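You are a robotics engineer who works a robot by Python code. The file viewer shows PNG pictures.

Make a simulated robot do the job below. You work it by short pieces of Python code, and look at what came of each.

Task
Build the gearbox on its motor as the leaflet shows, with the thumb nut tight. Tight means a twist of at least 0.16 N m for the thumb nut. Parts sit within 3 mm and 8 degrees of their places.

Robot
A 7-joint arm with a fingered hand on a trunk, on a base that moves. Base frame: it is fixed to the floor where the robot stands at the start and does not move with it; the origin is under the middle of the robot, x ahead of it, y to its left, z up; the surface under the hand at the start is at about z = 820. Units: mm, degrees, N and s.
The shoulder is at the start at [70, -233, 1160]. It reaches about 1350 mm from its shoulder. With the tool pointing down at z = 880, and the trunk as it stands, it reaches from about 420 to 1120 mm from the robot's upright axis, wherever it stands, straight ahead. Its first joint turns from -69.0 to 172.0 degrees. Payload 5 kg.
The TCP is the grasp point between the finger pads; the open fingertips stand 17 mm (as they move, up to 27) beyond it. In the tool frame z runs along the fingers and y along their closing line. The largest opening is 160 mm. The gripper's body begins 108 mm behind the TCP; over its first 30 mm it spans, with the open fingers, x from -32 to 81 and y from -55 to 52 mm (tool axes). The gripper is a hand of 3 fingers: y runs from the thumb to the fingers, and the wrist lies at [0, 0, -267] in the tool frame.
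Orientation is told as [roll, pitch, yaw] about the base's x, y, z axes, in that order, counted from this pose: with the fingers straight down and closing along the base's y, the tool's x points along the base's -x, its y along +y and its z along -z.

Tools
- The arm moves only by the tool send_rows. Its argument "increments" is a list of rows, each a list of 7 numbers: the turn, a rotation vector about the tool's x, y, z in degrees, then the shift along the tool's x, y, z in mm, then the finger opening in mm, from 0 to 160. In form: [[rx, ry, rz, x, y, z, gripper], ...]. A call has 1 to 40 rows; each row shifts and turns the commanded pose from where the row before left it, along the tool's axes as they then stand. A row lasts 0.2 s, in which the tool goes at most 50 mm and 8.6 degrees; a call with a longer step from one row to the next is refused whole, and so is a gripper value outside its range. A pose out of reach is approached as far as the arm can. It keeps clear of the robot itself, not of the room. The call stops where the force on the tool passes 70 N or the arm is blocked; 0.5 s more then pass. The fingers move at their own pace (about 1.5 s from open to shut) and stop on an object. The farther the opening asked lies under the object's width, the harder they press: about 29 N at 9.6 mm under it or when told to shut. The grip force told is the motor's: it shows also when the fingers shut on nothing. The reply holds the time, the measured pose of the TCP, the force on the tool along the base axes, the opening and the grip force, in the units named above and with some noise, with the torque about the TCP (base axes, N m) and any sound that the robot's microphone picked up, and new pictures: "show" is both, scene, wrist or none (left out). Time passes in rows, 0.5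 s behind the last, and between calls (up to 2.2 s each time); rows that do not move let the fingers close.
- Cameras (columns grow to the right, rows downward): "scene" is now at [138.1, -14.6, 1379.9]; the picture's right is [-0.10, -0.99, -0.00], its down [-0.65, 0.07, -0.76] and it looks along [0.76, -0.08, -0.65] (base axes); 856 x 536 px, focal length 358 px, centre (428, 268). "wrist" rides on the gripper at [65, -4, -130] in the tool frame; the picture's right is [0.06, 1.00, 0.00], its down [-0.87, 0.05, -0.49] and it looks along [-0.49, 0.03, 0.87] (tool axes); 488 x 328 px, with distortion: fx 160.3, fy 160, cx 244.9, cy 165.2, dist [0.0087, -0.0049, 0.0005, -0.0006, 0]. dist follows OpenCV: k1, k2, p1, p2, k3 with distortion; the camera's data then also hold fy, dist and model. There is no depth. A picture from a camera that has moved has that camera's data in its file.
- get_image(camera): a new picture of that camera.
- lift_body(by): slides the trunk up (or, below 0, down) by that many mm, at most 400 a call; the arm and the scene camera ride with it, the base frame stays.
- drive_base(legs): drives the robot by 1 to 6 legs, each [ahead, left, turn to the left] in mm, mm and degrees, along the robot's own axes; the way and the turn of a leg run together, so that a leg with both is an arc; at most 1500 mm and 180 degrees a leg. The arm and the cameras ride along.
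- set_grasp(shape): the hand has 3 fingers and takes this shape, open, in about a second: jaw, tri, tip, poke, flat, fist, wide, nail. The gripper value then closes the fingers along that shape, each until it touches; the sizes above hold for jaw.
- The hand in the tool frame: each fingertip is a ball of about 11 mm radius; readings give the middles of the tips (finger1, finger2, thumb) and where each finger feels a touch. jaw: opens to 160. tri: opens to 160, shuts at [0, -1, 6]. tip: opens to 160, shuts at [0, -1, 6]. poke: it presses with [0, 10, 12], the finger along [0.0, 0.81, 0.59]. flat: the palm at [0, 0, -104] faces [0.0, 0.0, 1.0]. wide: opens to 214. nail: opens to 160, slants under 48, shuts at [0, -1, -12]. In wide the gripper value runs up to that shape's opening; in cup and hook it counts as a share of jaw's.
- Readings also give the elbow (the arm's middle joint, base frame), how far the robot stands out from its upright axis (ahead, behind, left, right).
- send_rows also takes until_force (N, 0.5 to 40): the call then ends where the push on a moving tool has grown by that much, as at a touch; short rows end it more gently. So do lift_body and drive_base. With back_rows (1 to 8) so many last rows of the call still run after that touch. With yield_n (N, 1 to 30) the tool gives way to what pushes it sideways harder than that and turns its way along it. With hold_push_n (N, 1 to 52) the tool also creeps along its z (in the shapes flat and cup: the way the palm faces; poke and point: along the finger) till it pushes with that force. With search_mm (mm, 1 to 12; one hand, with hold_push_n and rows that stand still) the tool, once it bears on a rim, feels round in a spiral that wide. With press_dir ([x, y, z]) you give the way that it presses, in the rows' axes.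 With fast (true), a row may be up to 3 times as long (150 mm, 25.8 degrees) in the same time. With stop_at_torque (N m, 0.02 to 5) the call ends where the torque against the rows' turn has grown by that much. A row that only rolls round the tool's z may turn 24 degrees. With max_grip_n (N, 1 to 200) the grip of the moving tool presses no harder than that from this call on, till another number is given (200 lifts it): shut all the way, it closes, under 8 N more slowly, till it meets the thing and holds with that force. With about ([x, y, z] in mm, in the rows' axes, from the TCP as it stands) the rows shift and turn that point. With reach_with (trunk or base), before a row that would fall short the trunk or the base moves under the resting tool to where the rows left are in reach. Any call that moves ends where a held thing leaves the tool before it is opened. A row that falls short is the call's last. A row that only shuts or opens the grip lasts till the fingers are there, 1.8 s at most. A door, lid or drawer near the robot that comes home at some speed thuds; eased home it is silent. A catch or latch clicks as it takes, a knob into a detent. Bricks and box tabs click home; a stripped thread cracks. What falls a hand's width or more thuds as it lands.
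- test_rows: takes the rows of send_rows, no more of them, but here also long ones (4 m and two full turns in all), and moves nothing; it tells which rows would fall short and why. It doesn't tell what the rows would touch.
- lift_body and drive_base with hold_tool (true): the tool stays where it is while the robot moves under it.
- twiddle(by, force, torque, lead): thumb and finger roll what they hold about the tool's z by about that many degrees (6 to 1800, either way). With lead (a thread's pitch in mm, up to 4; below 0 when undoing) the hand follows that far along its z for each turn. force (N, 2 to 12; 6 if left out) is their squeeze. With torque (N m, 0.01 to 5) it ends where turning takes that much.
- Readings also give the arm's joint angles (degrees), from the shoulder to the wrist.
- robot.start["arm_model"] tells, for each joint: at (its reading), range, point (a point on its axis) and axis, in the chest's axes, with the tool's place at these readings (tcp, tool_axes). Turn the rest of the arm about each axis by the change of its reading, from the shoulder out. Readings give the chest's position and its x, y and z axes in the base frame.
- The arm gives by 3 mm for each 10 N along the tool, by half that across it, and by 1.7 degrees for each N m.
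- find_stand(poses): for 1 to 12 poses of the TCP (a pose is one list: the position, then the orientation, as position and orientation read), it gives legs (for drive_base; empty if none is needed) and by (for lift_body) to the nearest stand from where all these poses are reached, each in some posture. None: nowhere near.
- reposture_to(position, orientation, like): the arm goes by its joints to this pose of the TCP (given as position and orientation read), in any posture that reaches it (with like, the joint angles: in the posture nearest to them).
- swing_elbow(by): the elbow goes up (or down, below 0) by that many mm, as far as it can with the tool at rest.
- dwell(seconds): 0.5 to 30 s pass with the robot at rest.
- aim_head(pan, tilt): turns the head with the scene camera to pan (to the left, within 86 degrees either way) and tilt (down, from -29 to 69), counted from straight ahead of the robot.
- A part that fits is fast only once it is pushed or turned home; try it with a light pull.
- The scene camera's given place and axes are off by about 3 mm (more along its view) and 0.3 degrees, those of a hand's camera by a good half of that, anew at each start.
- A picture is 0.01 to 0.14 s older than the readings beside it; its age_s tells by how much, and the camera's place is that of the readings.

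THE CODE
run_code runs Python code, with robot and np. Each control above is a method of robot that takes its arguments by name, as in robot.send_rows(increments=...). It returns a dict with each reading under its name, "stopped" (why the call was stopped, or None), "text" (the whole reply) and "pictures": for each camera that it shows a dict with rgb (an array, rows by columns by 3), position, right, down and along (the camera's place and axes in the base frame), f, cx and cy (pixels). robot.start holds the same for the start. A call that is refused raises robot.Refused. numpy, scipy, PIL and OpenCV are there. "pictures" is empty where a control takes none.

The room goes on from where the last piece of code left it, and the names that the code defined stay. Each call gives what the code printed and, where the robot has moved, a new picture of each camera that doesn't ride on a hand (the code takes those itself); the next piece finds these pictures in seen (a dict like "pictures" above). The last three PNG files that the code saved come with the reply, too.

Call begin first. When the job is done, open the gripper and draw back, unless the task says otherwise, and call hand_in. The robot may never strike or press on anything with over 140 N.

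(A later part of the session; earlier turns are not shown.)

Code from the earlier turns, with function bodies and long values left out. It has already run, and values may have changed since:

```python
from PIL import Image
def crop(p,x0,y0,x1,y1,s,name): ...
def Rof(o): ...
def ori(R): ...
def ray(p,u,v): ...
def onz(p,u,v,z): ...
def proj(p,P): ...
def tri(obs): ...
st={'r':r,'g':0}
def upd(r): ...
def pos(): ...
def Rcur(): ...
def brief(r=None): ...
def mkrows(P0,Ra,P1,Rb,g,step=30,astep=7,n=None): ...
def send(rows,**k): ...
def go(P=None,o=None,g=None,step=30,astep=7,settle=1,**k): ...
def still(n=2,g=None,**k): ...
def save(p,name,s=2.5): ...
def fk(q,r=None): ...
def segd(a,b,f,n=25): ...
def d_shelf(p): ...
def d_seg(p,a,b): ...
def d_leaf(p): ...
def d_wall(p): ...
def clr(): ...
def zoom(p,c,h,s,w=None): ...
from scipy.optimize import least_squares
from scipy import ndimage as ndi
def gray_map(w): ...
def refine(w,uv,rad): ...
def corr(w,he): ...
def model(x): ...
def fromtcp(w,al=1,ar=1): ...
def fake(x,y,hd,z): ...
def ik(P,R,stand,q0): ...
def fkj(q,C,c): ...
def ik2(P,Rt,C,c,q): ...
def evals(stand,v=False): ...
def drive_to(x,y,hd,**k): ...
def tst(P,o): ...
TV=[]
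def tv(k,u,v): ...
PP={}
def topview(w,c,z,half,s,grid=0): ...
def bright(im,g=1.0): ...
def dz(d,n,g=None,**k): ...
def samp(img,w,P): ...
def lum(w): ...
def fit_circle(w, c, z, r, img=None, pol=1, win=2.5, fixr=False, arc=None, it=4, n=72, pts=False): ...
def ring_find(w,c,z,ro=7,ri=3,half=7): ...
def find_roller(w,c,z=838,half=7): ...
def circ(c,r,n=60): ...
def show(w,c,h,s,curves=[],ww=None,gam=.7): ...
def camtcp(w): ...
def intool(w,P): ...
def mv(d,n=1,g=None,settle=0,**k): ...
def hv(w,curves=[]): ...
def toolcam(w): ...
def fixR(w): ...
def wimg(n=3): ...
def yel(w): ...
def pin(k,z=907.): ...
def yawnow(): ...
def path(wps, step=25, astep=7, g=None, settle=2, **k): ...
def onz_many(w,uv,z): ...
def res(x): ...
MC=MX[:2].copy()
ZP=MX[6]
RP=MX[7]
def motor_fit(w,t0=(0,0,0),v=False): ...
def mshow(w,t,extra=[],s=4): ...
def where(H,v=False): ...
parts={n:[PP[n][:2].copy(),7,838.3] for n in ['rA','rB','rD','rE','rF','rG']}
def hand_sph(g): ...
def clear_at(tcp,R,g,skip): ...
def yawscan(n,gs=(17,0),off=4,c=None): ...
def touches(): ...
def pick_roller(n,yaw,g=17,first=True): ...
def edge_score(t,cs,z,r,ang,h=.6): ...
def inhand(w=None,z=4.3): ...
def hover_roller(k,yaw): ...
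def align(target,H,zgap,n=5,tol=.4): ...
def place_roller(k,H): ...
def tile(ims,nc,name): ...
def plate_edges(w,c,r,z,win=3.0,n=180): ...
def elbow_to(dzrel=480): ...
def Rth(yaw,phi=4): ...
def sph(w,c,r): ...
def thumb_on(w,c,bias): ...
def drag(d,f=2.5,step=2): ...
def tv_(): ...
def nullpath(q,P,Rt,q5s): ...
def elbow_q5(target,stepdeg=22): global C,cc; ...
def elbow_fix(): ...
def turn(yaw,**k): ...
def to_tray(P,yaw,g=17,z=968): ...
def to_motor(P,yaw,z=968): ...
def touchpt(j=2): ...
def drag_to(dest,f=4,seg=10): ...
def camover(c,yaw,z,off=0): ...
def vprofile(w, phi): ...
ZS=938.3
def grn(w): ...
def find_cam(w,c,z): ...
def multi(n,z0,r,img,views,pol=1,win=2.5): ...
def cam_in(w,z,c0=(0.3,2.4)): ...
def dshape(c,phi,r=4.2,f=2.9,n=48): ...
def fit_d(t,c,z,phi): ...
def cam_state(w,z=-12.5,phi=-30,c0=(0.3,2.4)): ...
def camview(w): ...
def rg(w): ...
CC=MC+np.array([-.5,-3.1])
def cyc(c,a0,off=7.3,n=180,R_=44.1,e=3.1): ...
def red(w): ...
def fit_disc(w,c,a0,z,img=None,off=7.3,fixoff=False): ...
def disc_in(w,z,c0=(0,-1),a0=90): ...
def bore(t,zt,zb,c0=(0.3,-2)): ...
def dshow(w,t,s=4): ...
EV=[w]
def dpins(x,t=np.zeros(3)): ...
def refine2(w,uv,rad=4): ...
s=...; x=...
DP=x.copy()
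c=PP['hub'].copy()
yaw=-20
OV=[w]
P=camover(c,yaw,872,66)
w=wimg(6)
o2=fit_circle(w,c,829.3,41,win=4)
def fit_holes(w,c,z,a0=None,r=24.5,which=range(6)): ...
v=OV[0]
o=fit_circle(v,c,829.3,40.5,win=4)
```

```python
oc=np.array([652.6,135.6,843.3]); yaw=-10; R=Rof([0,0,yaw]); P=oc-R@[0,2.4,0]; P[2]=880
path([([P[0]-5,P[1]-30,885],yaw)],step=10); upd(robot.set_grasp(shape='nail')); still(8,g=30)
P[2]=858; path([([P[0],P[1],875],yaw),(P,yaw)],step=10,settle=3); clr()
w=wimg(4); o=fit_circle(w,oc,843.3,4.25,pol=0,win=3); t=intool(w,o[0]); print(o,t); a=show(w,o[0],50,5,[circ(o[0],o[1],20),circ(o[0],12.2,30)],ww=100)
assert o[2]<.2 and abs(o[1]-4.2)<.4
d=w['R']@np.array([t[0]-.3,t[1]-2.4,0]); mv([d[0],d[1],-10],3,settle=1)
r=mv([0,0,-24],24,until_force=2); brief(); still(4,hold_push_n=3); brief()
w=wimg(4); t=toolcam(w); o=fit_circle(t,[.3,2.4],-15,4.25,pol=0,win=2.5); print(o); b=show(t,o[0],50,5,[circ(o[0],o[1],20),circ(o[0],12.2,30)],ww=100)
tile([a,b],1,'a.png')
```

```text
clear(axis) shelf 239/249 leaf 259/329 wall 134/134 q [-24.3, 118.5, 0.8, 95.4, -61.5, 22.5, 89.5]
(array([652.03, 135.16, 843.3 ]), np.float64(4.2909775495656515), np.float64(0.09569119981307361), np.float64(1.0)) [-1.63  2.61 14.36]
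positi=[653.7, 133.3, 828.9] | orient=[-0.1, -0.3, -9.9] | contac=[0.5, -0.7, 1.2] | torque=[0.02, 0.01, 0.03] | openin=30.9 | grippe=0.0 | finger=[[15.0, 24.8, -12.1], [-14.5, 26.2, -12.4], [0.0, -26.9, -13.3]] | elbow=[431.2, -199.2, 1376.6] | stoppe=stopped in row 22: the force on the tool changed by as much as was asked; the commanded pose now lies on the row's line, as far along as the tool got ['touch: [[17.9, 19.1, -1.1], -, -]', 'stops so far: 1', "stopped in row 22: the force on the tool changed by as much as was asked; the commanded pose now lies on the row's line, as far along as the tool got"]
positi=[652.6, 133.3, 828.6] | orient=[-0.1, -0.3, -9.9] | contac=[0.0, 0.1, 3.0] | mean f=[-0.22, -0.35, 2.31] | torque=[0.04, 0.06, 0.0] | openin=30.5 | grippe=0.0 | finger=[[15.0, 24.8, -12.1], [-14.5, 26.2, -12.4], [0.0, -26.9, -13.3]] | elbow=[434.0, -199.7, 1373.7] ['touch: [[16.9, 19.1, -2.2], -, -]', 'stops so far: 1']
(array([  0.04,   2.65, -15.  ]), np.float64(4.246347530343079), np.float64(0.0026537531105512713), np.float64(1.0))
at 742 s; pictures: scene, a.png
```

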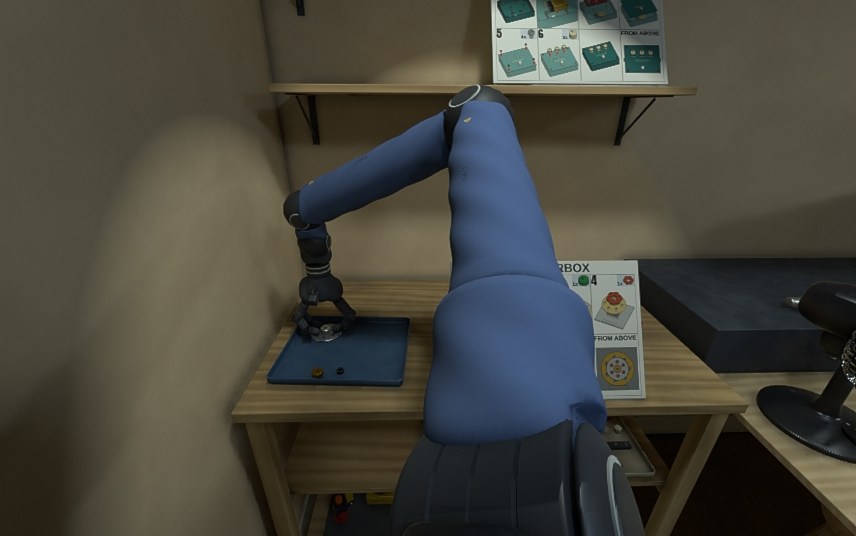

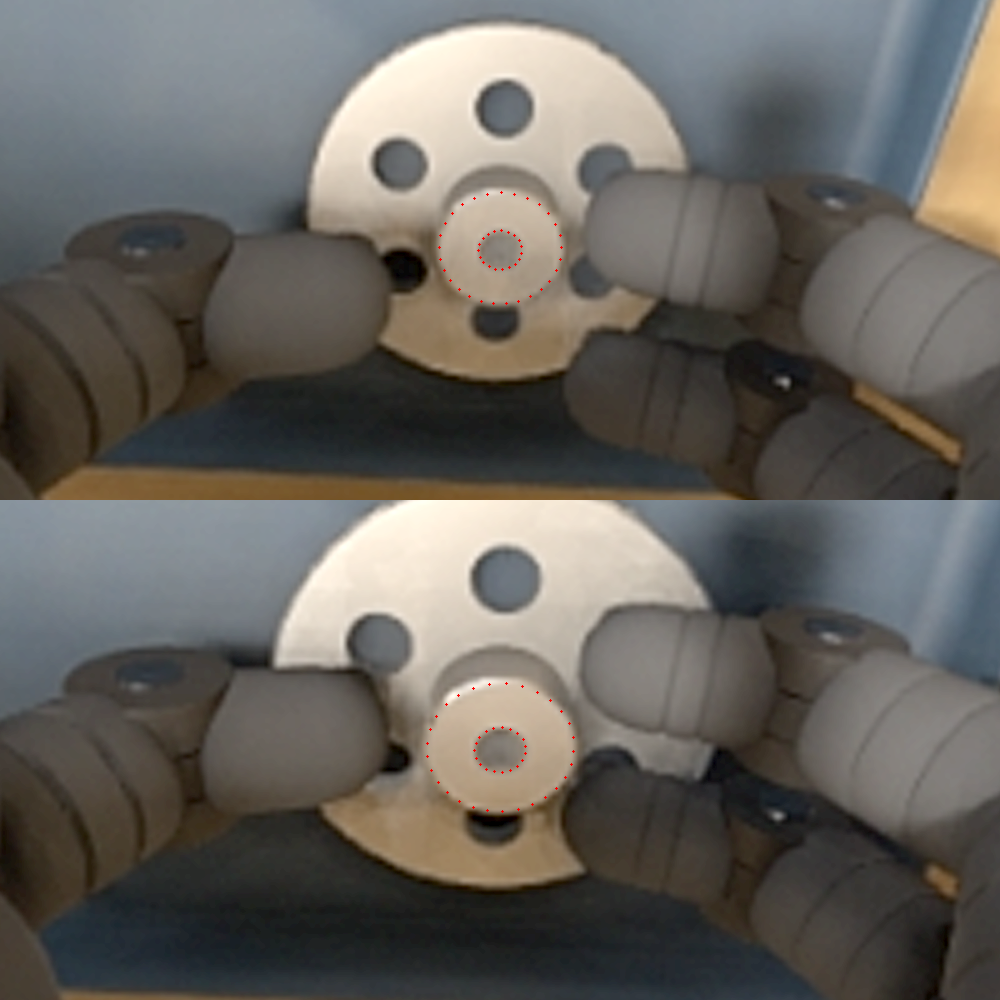

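```python
def out_in(w,zp,c0=(0.3,2),a0=-2):
    t=toolcam(w); b=fit_circle(t,c0,zp-14,4.25,pol=0,win=2.5); x,n,rr,e=fit_holes(t,b[0],zp,a0=a0,which=[0,-1,1]); 
    o=fit_circle(t,b[0],zp,40.5,pol=0,win=2.5,arc=(-65,40),fixr=True)
    print('bore',b[:3],'holes',x,n,rr,'rim',o[0])
    hs=[circ(np.r_[x[0]+x[3]*np.cos(np.radians(x[2]+60*j)),x[1]+x[3]*np.sin(np.radians(x[2]+60*j)),zp],5.8,16) for j in range(6)]
    return b,x,show(t,np.r_[5,2,zp],56,5,[circ(b[0],b[1],20),circ(np.r_[b[0][:2],zp],40.5,60)]+hs,ww=70)
b,x,a=out_in(wimg(6),-1.2)
mv([0,0,1.2],1,settle=1); brief()
still(2,g=0,max_grip_n=6); still(4); brief(); b,x,b_=out_in(wimg(6),-.7)
mv([0,0,8],5,settle=5); brief(); b,x,c_=out_in(wimg(6),-.7)
upd(robot.dwell(seconds=3)); brief(); b,x,d_=out_in(wimg(6),-.7)
tile([a,b_,c_,d_],2,'a.png')
```

```text
bore (array([  0.14,   2.64, -15.2 ]), np.float64(4.227511089227525), np.float64(0.011512793202618887)) holes [ 0.18  2.68 -1.61 24.53] 2 [ 5.86  5.86 11.95] rim [ 0.18  2.81 -1.2 ]
positi=[652.3, 130.9, 829.1] | orient=[-0.1, -0.3, -9.9] | contac=[-0.2, 0.0, 1.8] | torque=[0.04, 0.01, 0.0] | openin=30.4 | grippe=0.0 | finger=[[14.6, 26.0, -11.9], [-14.5, 26.2, -12.4], [0.0, -26.9, -13.3]] | elbow=[433.3, -201.6, 1374.3] ['touch: [[18.1, 18.8, -0.8], -, -]', 'stops so far: 1']
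positi=[652.4, 131.0, 828.9] | orient=[-0.1, -0.3, -10.0] | contac=[-0.9, 0.2, 0.5] | mean f=[-0.26, -0.12, 0.41] | torque=[0.04, -0.02, -0.04] | openin=16.4 | grippe=6.1 | finger=[[15.0, 18.0, -11.6], [-16.3, 18.1, -11.6], [0.4, -20.7, -12.2]] | elbow=[433.3, -201.6, 1374.3] ['touch: [[10.0, 12.1, -5.9], [-9.1, 10.1, -8.7], [-1.1, -12.0, -11.4]]', 'stops so far: 1']
bore (array([  0.01,   1.33, -14.7 ]), np.float64(4.23610178978237), np.float64(0.09960365891743672)) holes [ 0.07  1.37 -1.81 24.55] 2 [ 5.85  5.86 17.34] rim [ 0.08  1.45 -0.7 ]
positi=[653.6, 132.8, 835.9] | orient=[-0.2, -0.3, -9.9] | contac=[-0.6, -0.1, -0.5] | mean f=[0.26, 0.25, -0.87] | torque=[0.01, 0.0, 0.0] | openin=15.2 | grippe=6.5 | finger=[[15.1, 16.8, -11.7], [-16.3, 18.1, -11.6], [0.4, -20.7, -12.2]] | elbow=[432.8, -203.6, 1379.5] ['touch: [[9.4, 11.0, -7.5], [-9.0, 11.1, -7.7], [-0.9, -12.3, -11.8]]', 'stops so far: 1']
bore (array([  0.21,   1.59, -14.7 ]), np.float64(4.3001199129477), np.float64(0.09907385618079889)) holes [ 0.01  1.41 -2.79 24.63] 2 [ 5.84  5.86 11.65] rim [ 0.17  1.37 -0.7 ]
positi=[653.6, 132.8, 835.9] | orient=[-0.2, -0.3, -9.9] | contac=[0.1, -0.4, -0.1] | mean f=[-0.01, 0.08, -0.74] | torque=[-0.01, -0.01, 0.01] | openin=15.8 | grippe=5.6 | finger=[[15.2, 17.1, -12.5], [-16.3, 18.1, -11.6], [0.4, -20.7, -12.2]] | elbow=[432.8, -203.6, 1379.5] ['touch: [[9.3, 9.5, -6.2], [-8.8, 10.6, -6.3], [-0.9, -12.5, -11.9]]', 'stops so far: 1']
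bore (array([ -0.06,   1.34, -14.7 ]), np.float64(4.2348389199837895), np.float64(0.09973915535048805)) holes [-0.12  1.24 -2.53 24.63] 2 [  5.83   5.89 205.67] rim [ 0.22  1.28 -0.7 ]
at 751 s; pictures: scene, a.png
```

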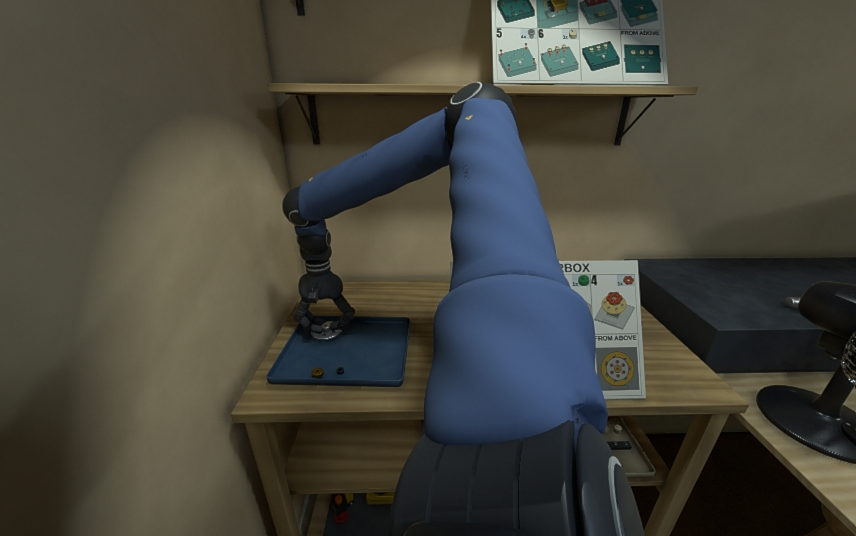

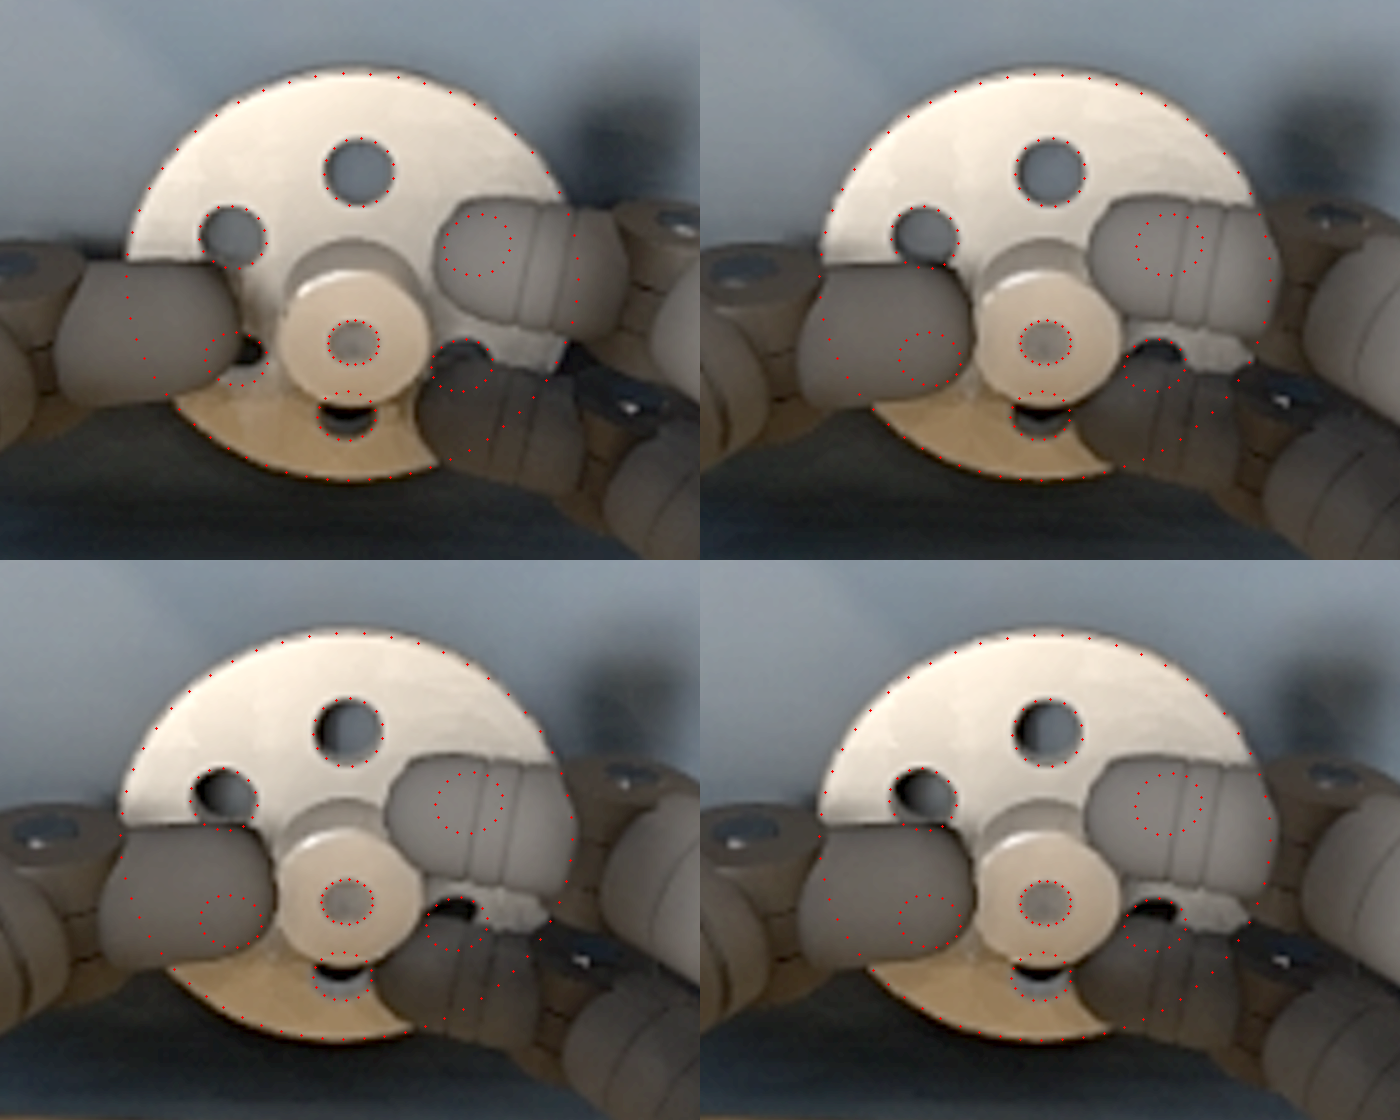

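```python
HO=np.array([0.05,1.3,4.3]); yaw=-9.2; R=Rof([0,0,yaw]); T=np.r_[MC,0]-R@HO; T[2]=962; del parts['out'],parts['hub']
to_motor(T,yaw,z=966); brief(); clr()
w=wimg(6); b,x,a=out_in(w,-.7); t=motor_fit(w,v=True); print(ori(w['R']),camtcp(w)+w['R']@HO-t-np.r_[MC,ZP+53.3])
tile([a,mshow(w,t,[circ(pin(j,ZP+14)+t,7,16) for j in range(7)],s=4)],2,'a.png')
```

```text
positi=[711.2, -459.0, 963.3] | orient=[0.1, -0.3, -9.2] | contac=[0.0, -0.8, -2.4] | mean f=[0.13, -0.28, -1.06] | torque=[-0.04, 0.02, 0.01] | openin=14.9 | grippe=6.3 | finger=[[15.0, 17.3, -10.1], [-16.3, 18.1, -11.6], [0.1, -21.1, -12.7]] | elbow=[273.6, -427.7, 1453.6] ['touch: [[9.5, 10.5, -7.6], [-9.4, 11.2, -4.8], [-1.7, -12.4, -11.6]]', 'stops so far: 1']
clear(axis) shelf 113/116 leaf 274/225 wall 669/669 q [25.3, 128.2, -71.3, 77.4, -57.0, 41.1, 39.9]
bore (array([  0.26,   1.48, -14.7 ]), np.float64(4.2376130575563815), np.float64(0.1021194053646437)) holes [ 0.26  1.48 -2.   24.5 ] 0 [ 4.49  4.93 23.82] rim [-0.46  1.48 -0.7 ]
motor_fit [-0.92  0.52 -1.95] 84 res 0.13
[ 0.02 -0.16 -9.3 ] [ 1.23  1.54 13.44]
at 760 s; pictures: scene, a.png
```

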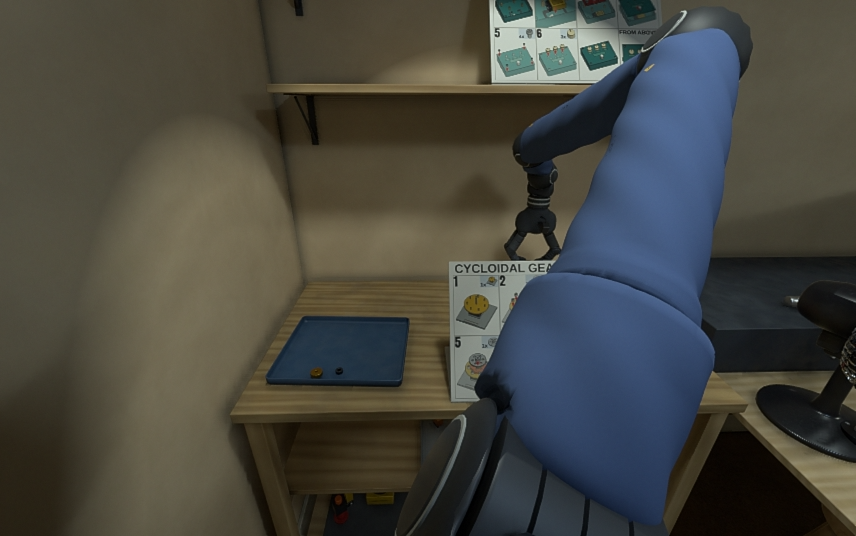

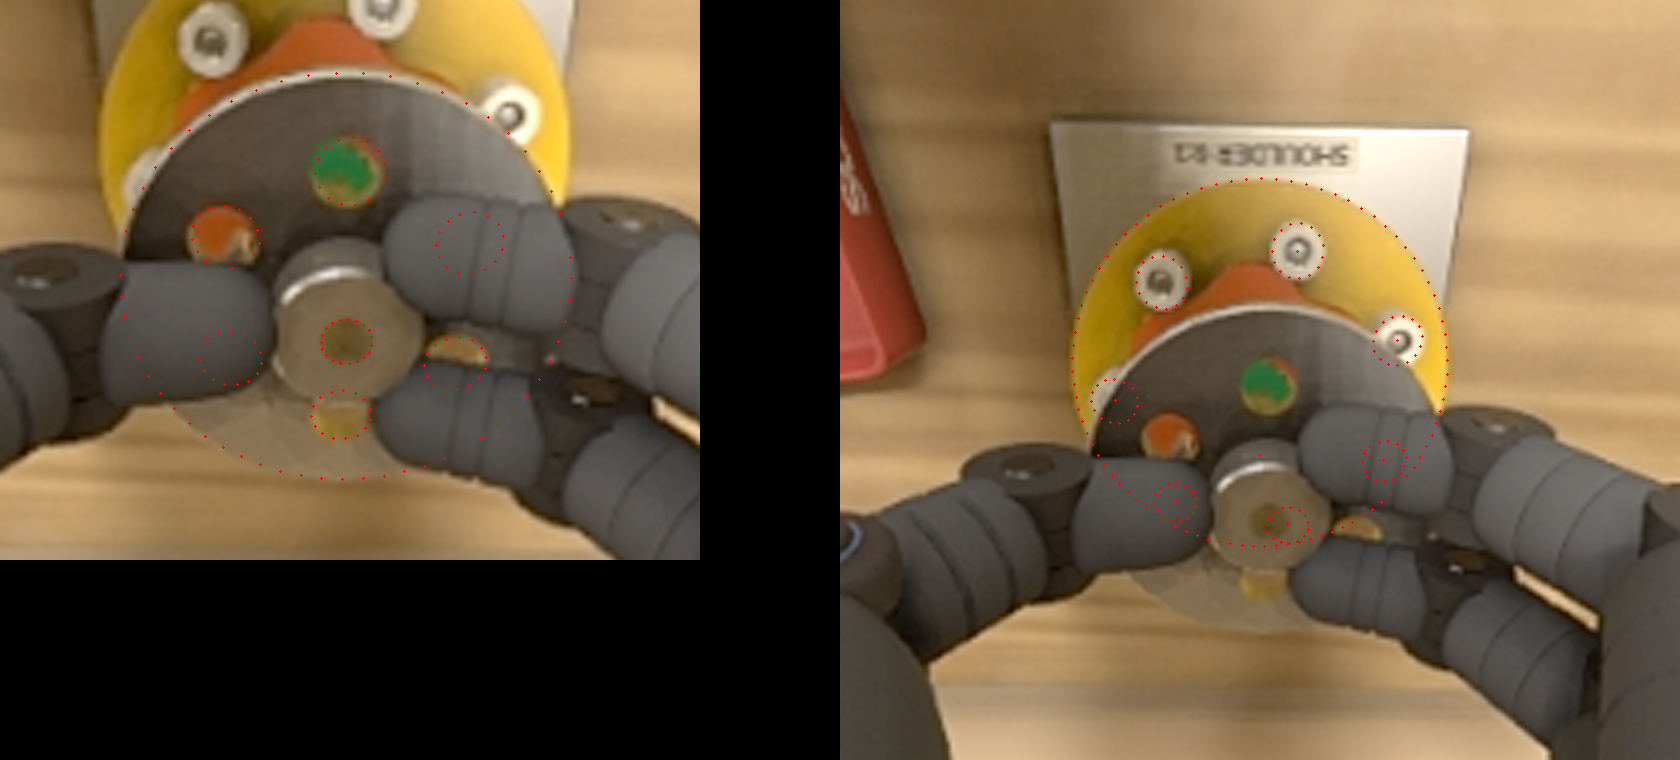

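```python
ZW=[.12]
def motor_fit(w,t0=(0,0,0),v=False):
    t=np.array(t0,float)
    for win in (4,2):
        e=plate_edges(w,MC+t[:2],RP,ZP+t[2],win=win)
        def f(t):
            E=onz_many(w,e,ZP+t[2]); return np.r_[(np.linalg.norm(E[:,:2]-MC-t[:2],axis=1)-RP)/.4,np.repeat(t[2]/ZW[0]/6,36),t[:2]/3]
        s=least_squares(f,t,loss='cauchy'); t=s.x
    if v: print('motor_fit',t,len(e),'res %.2f'%(np.median(np.abs(s.fun[:len(e)]))*.4))
    return t
HO=np.array([0.1,1.4,4.3])
w,t,d=align(np.r_[MC,ZP+53.3],HO,2.5); print(t)
r=mv([d[0]*.3,d[1]*.3,-8+d[2]],10,until_force=2); still(2); brief()
w,t,cur=where(HO,True); print(cur-np.r_[MC,ZS])
if not r['stopped']:
    r=mv([-.4*(cur[0]-MC[0]),-.4*(cur[1]-MC[1]),-10],12,until_force=2); still(2); brief()
    w,t,cur=where(HO,True); print(cur-np.r_[MC,ZS])
b,x,a=out_in(w,-.7); tile([a,mshow(w,t,s=4)],2,'a.png')
```

```text
err [-1.11 -1.72 -9.05]
  err [ 0.28 -0.83 -0.98]
  err [ 0.14 -0.56 -0.07]
  err [-0.04 -0.32 -0.11]
[-0.66  0.27 -0.03]
positi=[710.9, -459.1, 947.1] | orient=[0.1, -0.3, -9.2] | contac=[-0.4, -0.3, -1.2] | mean f=[-0.02, 0.13, -1.07] | torque=[0.01, -0.01, 0.0] | openin=14.9 | grippe=6.0 | finger=[[15.0, 17.3, -10.1], [-16.3, 18.1, -11.6], [0.1, -21.1, -12.7]] | elbow=[275.2, -432.4, 1445.0] ['touch: [[9.1, 10.4, -6.7], [-9.0, 11.4, -6.1], [-0.3, -12.4, -11.1]]', 'stops so far: 1']
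motor_fit [0.42 0.59 0.03] 85 res 0.12
[0.11 0.39 4.8 ]
positi=[709.6, -460.3, 941.6] | orient=[0.1, -0.3, -9.2] | contac=[0.3, 1.2, -1.3] | mean f=[0.37, 0.39, -1.28] | torque=[0.0, -0.03, -0.01] | openin=14.9 | grippe=5.8 | finger=[[15.0, 17.3, -10.1], [-16.3, 18.1, -11.6], [0.1, -21.1, -12.7]] | elbow=[274.1, -435.8, 1446.6] ['touch: [[8.9, 11.7, -6.8], [-8.8, 11.7, -4.8], [-1.8, -11.8, -11.1]]', 'stops so far: 1']
motor_fit [-1.28 -0.21 -0.  ] 80 res 0.12
[-0.21  0.11 -1.41]
bore (array([  0.2 ,   1.41, -14.7 ]), np.float64(4.23679010351323), np.float64(0.09826152072061678)) holes [ 1.09  0.71 -2.29 24.5 ] 1 [5.13 4.42 5.59] rim [-0.44  1.55 -0.7 ]
at 768 s; pictures: scene, a.png
```

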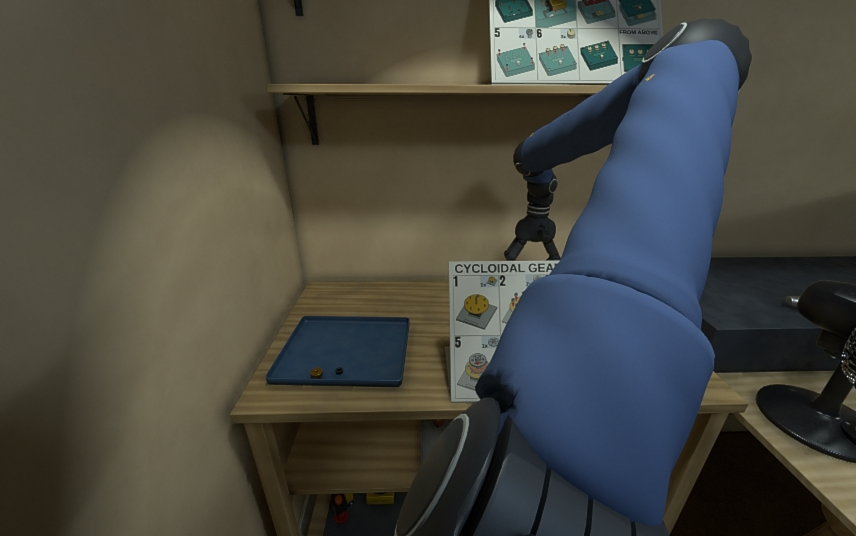

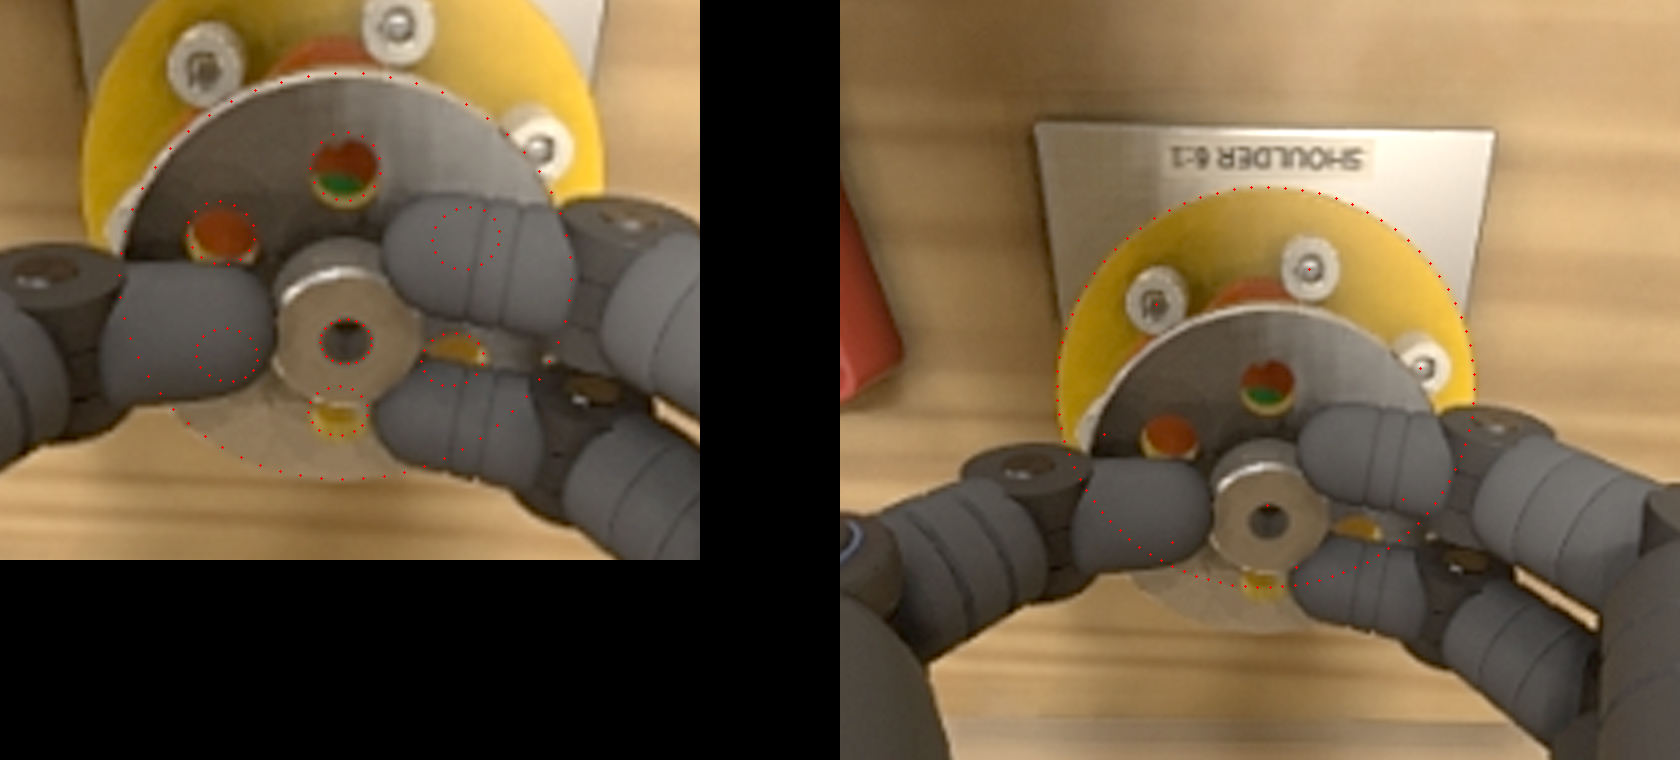

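```python
print(r['stopped'])
for it in range(3):
    dzz=max(-9,ZP+25-cur[2])
    if dzz>-1: break
    r=mv([-.4*(cur[0]-MC[0]),-.4*(cur[1]-MC[1]),dzz],10,until_force=3); print(r['stopped']); still(2); brief()
    w,t,cur=where(HO,True); print(cur-np.r_[MC,ZP])
    if r['stopped']: break
b,x,a=out_in(w,-.7); tile([a,mshow(w,t,[dpins(DP,t)],s=4)],2,'a.png')
```

```text
stopped in row 9: the force on the tool changed by as much as was asked; the commanded pose now lies on the row's line, as far along as the tool got
None
positi=[710.9, -461.4, 932.1] | orient=[0.1, -0.3, -9.2] | contac=[0.0, -0.7, -0.5] | mean f=[-0.05, 0.78, -0.57] | torque=[0.01, 0.01, -0.01] | openin=14.9 | grippe=6.0 | finger=[[15.0, 17.3, -10.1], [-16.3, 18.1, -11.6], [0.1, -21.1, -12.7]] | elbow=[275.2, -435.5, 1438.9] ['touch: [[9.0, 10.1, -7.4], [-9.5, 10.3, -4.9], [-1.6, -11.9, -11.2]]', 'stops so far: 1']
motor_fit [ 0.43 -0.38 -0.04] 90 res 0.11
[ 0.02  0.12 33.35]
None
positi=[710.1, -460.9, 924.6] | orient=[0.1, -0.3, -9.2] | contac=[1.3, 1.1, -0.1] | mean f=[0.16, 0.96, -0.79] | torque=[0.0, 0.01, 0.0] | openin=14.9 | grippe=5.8 | finger=[[15.0, 17.3, -10.1], [-16.3, 18.1, -11.6], [0.1, -21.1, -12.7]] | elbow=[273.4, -439.6, 1435.6] ['touch: [[8.8, 9.4, -6.9], [-9.2, 11.4, -5.2], [-1.5, -12.4, -10.2]]', 'stops so far: 1']
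motor_fit [-0.54 -1.01  0.02] 79 res 0.12
[-0.14  0.17 26.08]
None
positi=[710.2, -460.2, 924.3] | orient=[0.1, -0.3, -9.2] | contac=[0.1, 1.4, -0.5] | mean f=[-0.27, 0.64, -0.69] | torque=[0.02, -0.01, 0.02] | openin=14.9 | grippe=6.1 | finger=[[15.0, 17.3, -10.1], [-16.3, 18.1, -11.6], [0.1, -21.1, -12.7]] | elbow=[276.2, -437.7, 1436.5] ['touch: [[8.7, 10.0, -7.0], [-9.2, 11.2, -5.4], [-1.0, -11.7, -11.1]]', 'stops so far: 1']
motor_fit [-0.95 -0.15  0.09] 82 res 0.11
[ 0.07  0.04 25.75]
bore (array([ -1.01,   1.48, -14.7 ]), np.float64(2.980469288306104), np.float64(0.20207773542968965)) holes [ 1.6  -1.39  1.99 23.99] 2 [5.16 5.08 5.28] rim [-0.43  1.47 -0.7 ]
at 776 s; pictures: scene, a.png
```

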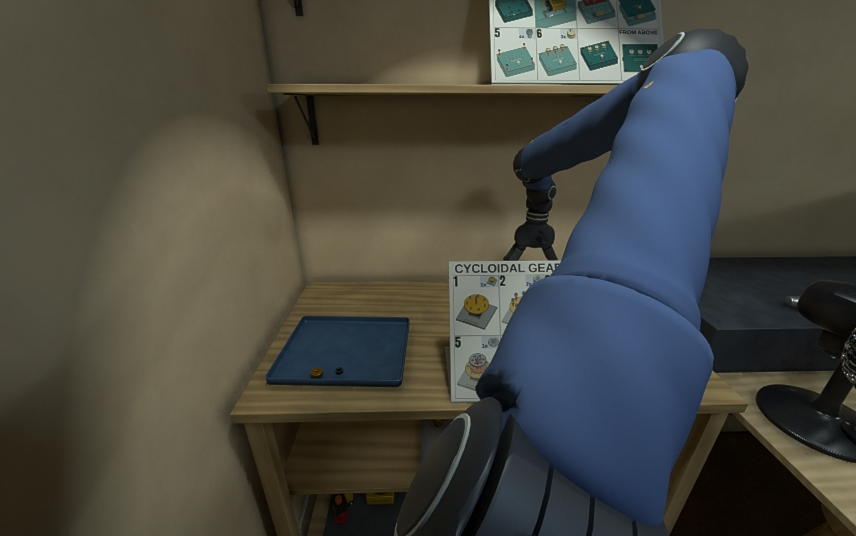

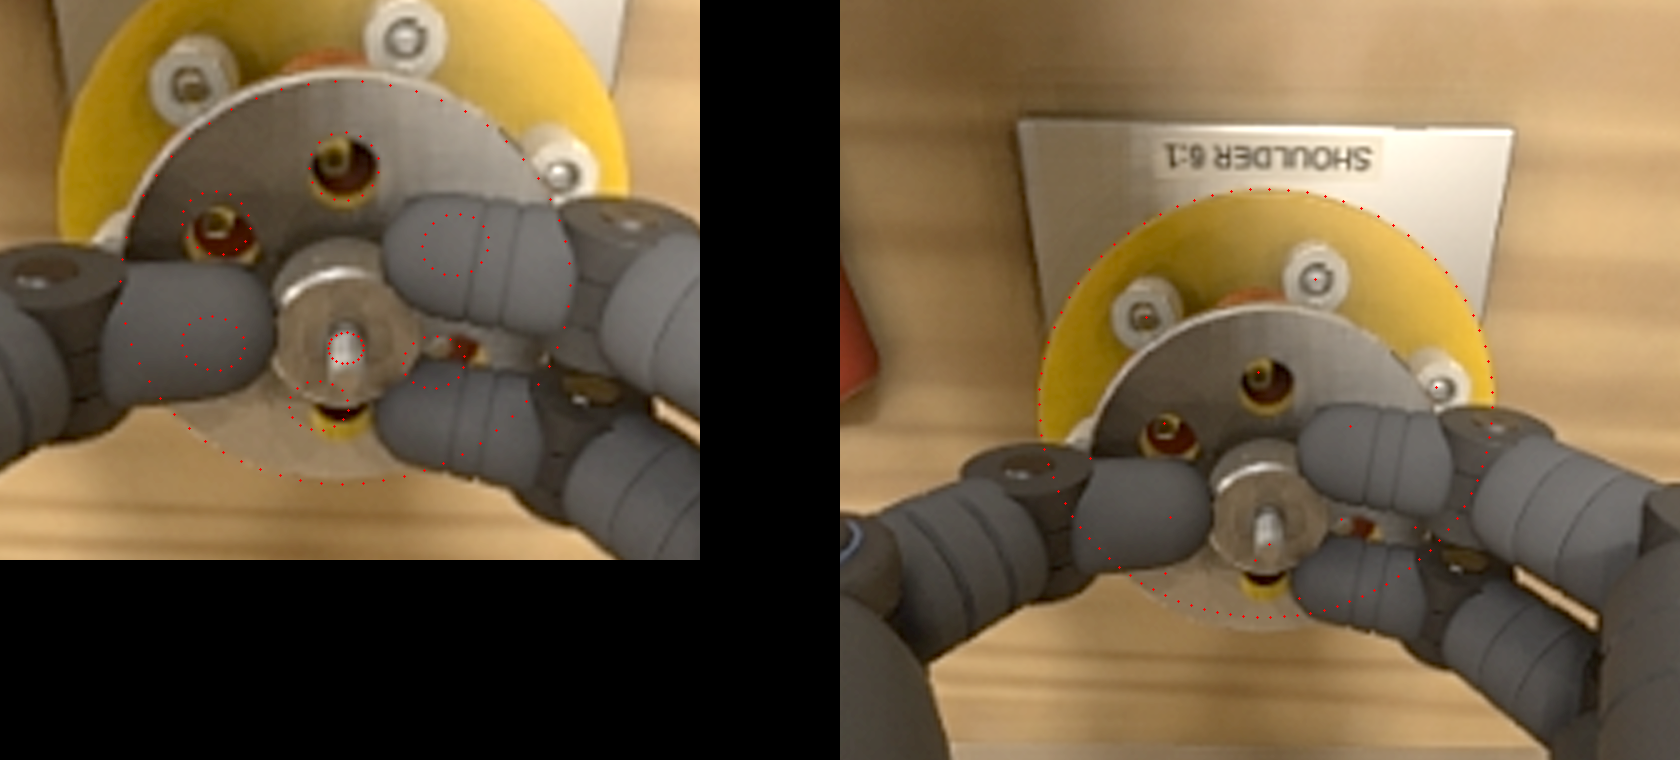

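```python
r=mv([0,0,-10],14,until_force=2.5); print(r['stopped']); still(2); brief()
w,t,cur=where(HO,True); print(cur-np.r_[MC,ZP])
Image.fromarray(mshow(w,t,[dpins(DP,t)],s=6)).save('a.png')
```

```text
stopped in row 5: the force on the tool changed by as much as was asked; the commanded pose now lies on the row's line, as far along as the tool got
positi=[708.8, -460.5, 921.3] | orient=[0.1, -0.3, -9.2] | contac=[0.4, 0.3, -2.0] | mean f=[0.57, 0.71, -1.1] | torque=[0.0, 0.02, 0.01] | openin=14.9 | grippe=5.9 | finger=[[15.0, 17.3, -10.1], [-16.3, 18.1, -11.6], [0.1, -21.1, -12.7]] | elbow=[279.0, -439.1, 1435.5] ['touch: [[9.1, 10.3, -6.6], [-9.1, 10.6, -5.3], [-0.7, -11.3, -12.3]]', 'stops so far: 1']
motor_fit [ 0.71 -0.32  0.05] 85 res 0.09
[-0.17  0.16 22.7 ]
at 778 s; pictures: scene, a.png
```

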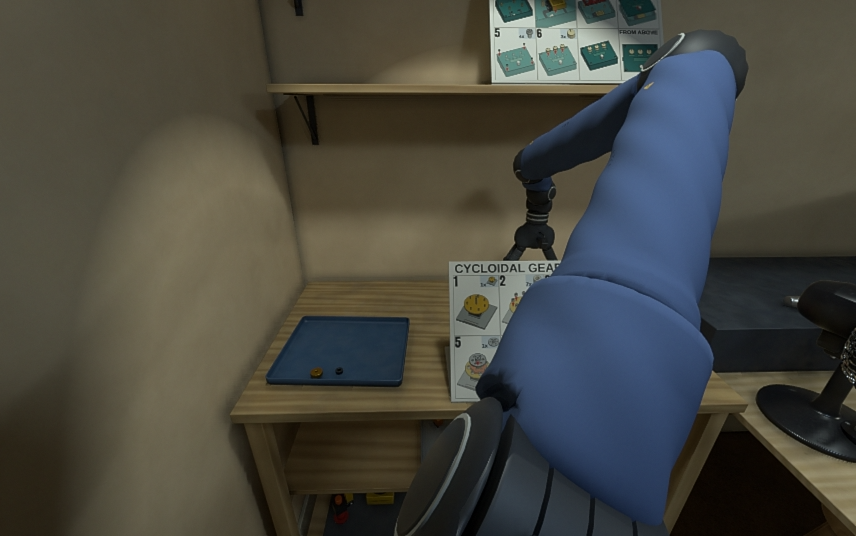

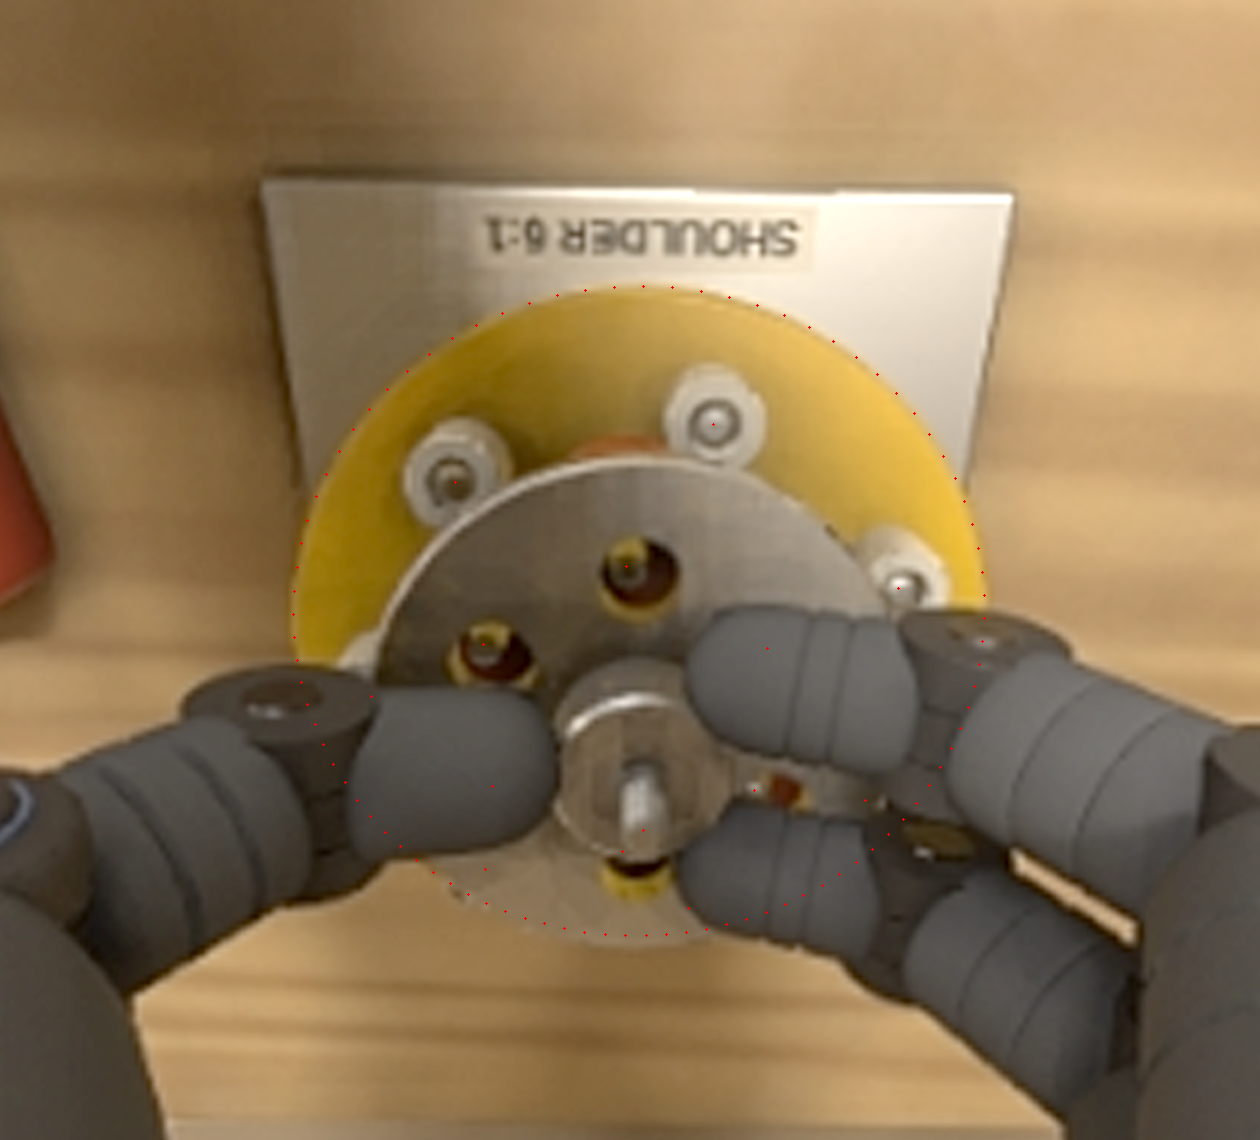

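```python
r=mv([0,0,-7],12,until_force=4); print(r['stopped']); still(3); brief()
w,t,cur=where(HO,True); print(cur-np.r_[MC,ZP])
Image.fromarray(mshow(w,t,[dpins(DP,t)],s=6)).save('a.png')
```

```text
stopped in row 12: the force on the tool changed by as much as was asked; the commanded pose now lies on the row's line, as far along as the tool got
positi=[709.2, -460.0, 916.3] | orient=[0.1, -0.2, -9.2] | contac=[0.6, 0.8, 0.3] | mean f=[0.04, 0.73, 0.16] | torque=[0.02, -0.02, 0.0] | openin=16.1 | grippe=6.3 | finger=[[15.0, 16.7, -12.1], [-16.3, 18.1, -11.6], [0.1, -21.1, -12.7]] | elbow=[276.7, -440.9, 1433.3] ['touch: [[9.1, 10.9, -4.3], [-8.1, 11.4, -5.0], [-0.9, -12.2, -11.9]]', 'stops so far: 1']
motor_fit [-0.32 -0.93  0.  ] 88 res 0.10
[-0.03 -0.13 17.45]
at 782 s; pictures: scene, a.png
```

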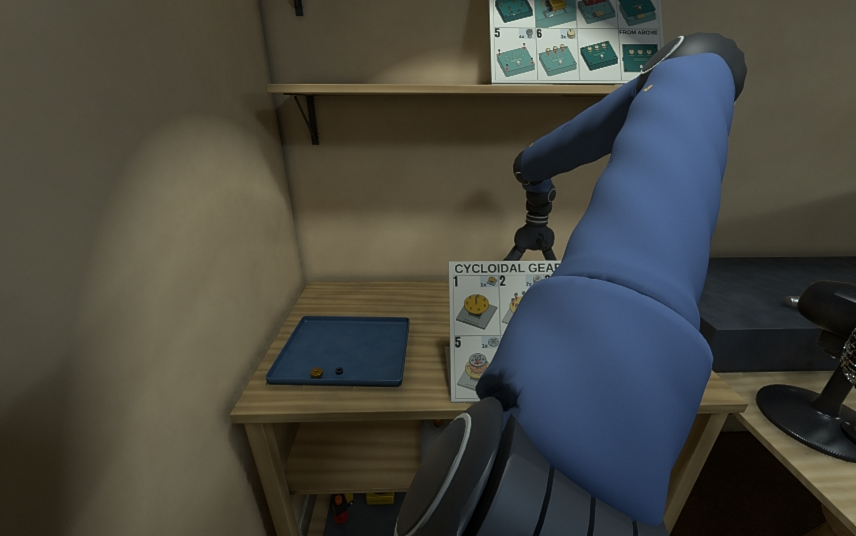

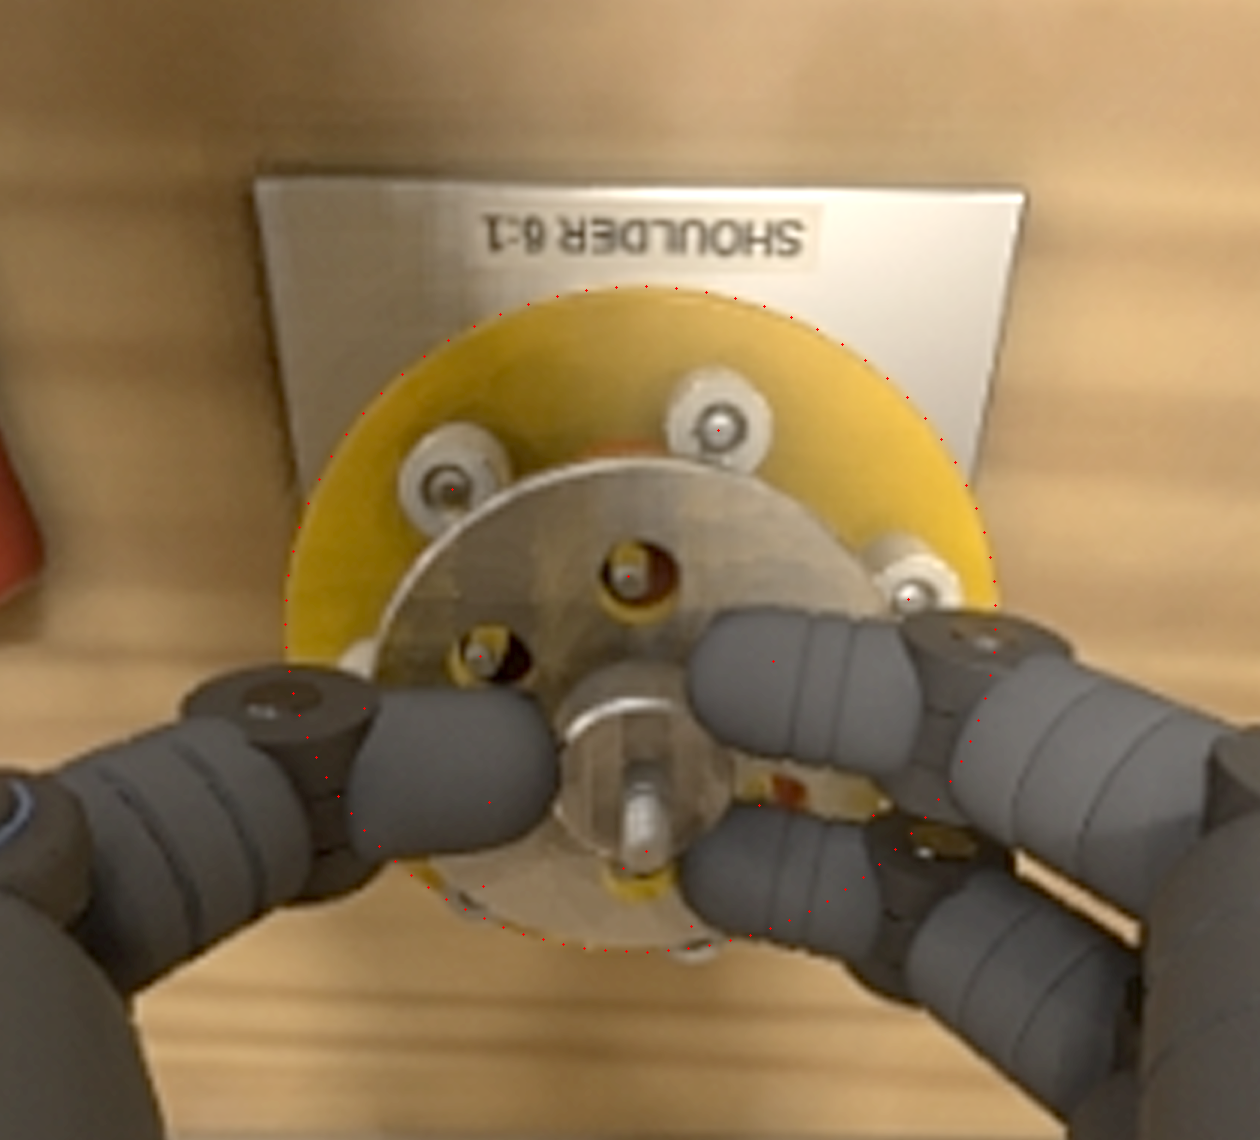

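```python
mv([0,0,1],1); still(4,g=26); brief(); mv([0,0,16],4,settle=1); brief()
mv([0,0,25],3); upd(robot.set_grasp(shape='jaw')); st['g']=160
FV=[]
for yaw,off,z in [(-9,0,905),(-9,75,905),(80,75,905),(165,75,905)]:
    if abs(yaw-yawnow())>10: turn(yaw,step=10)
    path([(camover(MC,yaw,z,off),yaw)],step=10,settle=3); w=wimg(6); t=w['t']=motor_fit(w,v=True); FV.append(w)
clr()
def stack(w,zp,s=4.2):
    t=w['t']; return show(w,np.r_[MC,ZP+22]+t,64,s,[circ(np.r_[MC,ZP+zp]+t,40.5,60),circ(np.r_[MC,ZP+zp+14]+t,12.2,30),dpins(DP,t)])
tile([stack(w,19) for w in FV],2,'a.png')
```

```text
positi=[709.3, -460.2, 916.5] | orient=[0.1, -0.3, -9.2] | contac=[0.6, 0.2, 0.5] | mean f=[-0.08, 0.07, 0.04] | torque=[0.02, 0.03, 0.02] | openin=25.1 | grippe=0.1 | finger=[[14.9, 22.9, -12.0], [-14.4, 21.3, -12.0], [0.1, -25.2, -13.3]] | elbow=[276.7, -440.9, 1433.3] ['stops so far: 1']
positi=[709.3, -461.1, 932.6] | orient=[0.0, -0.3, -9.2] | contac=[0.6, 0.4, -0.7] | torque=[0.01, -0.01, -0.04] | openin=25.8 | grippe=0.0 | finger=[[15.2, 25.0, -12.3], [-15.3, 22.9, -11.8], [0.1, -25.2, -13.3]] | elbow=[273.3, -440.1, 1438.5] ['stops so far: 1']
motor_fit [-0.18 -0.74  0.62] 120 res 0.23
motor_fit [-1.89 -0.64  0.07] 115 res 0.11
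clear(axis) shelf 158/162 leaf 223/212 wall 675/675 q [41.3, 123.3, -73.4, 78.0, -67.9, 29.1, -14.9]
motor_fit [ 0.24  0.52 -0.26] 129 res 0.24
clear(axis) shelf 158/163 leaf 224/213 wall 685/685 q [39.8, 123.7, -74.3, 77.1, -66.5, 30.4, -104.3]
motor_fit [ 0.35 -0.69 -0.09] 108 res 0.36
clear(axis) shelf 158/169 leaf 230/226 wall 679/679 q [31.3, 123.6, -74.2, 75.6, -59.0, 36.4, -136.0]
at 805 s; pictures: scene, a.png
```

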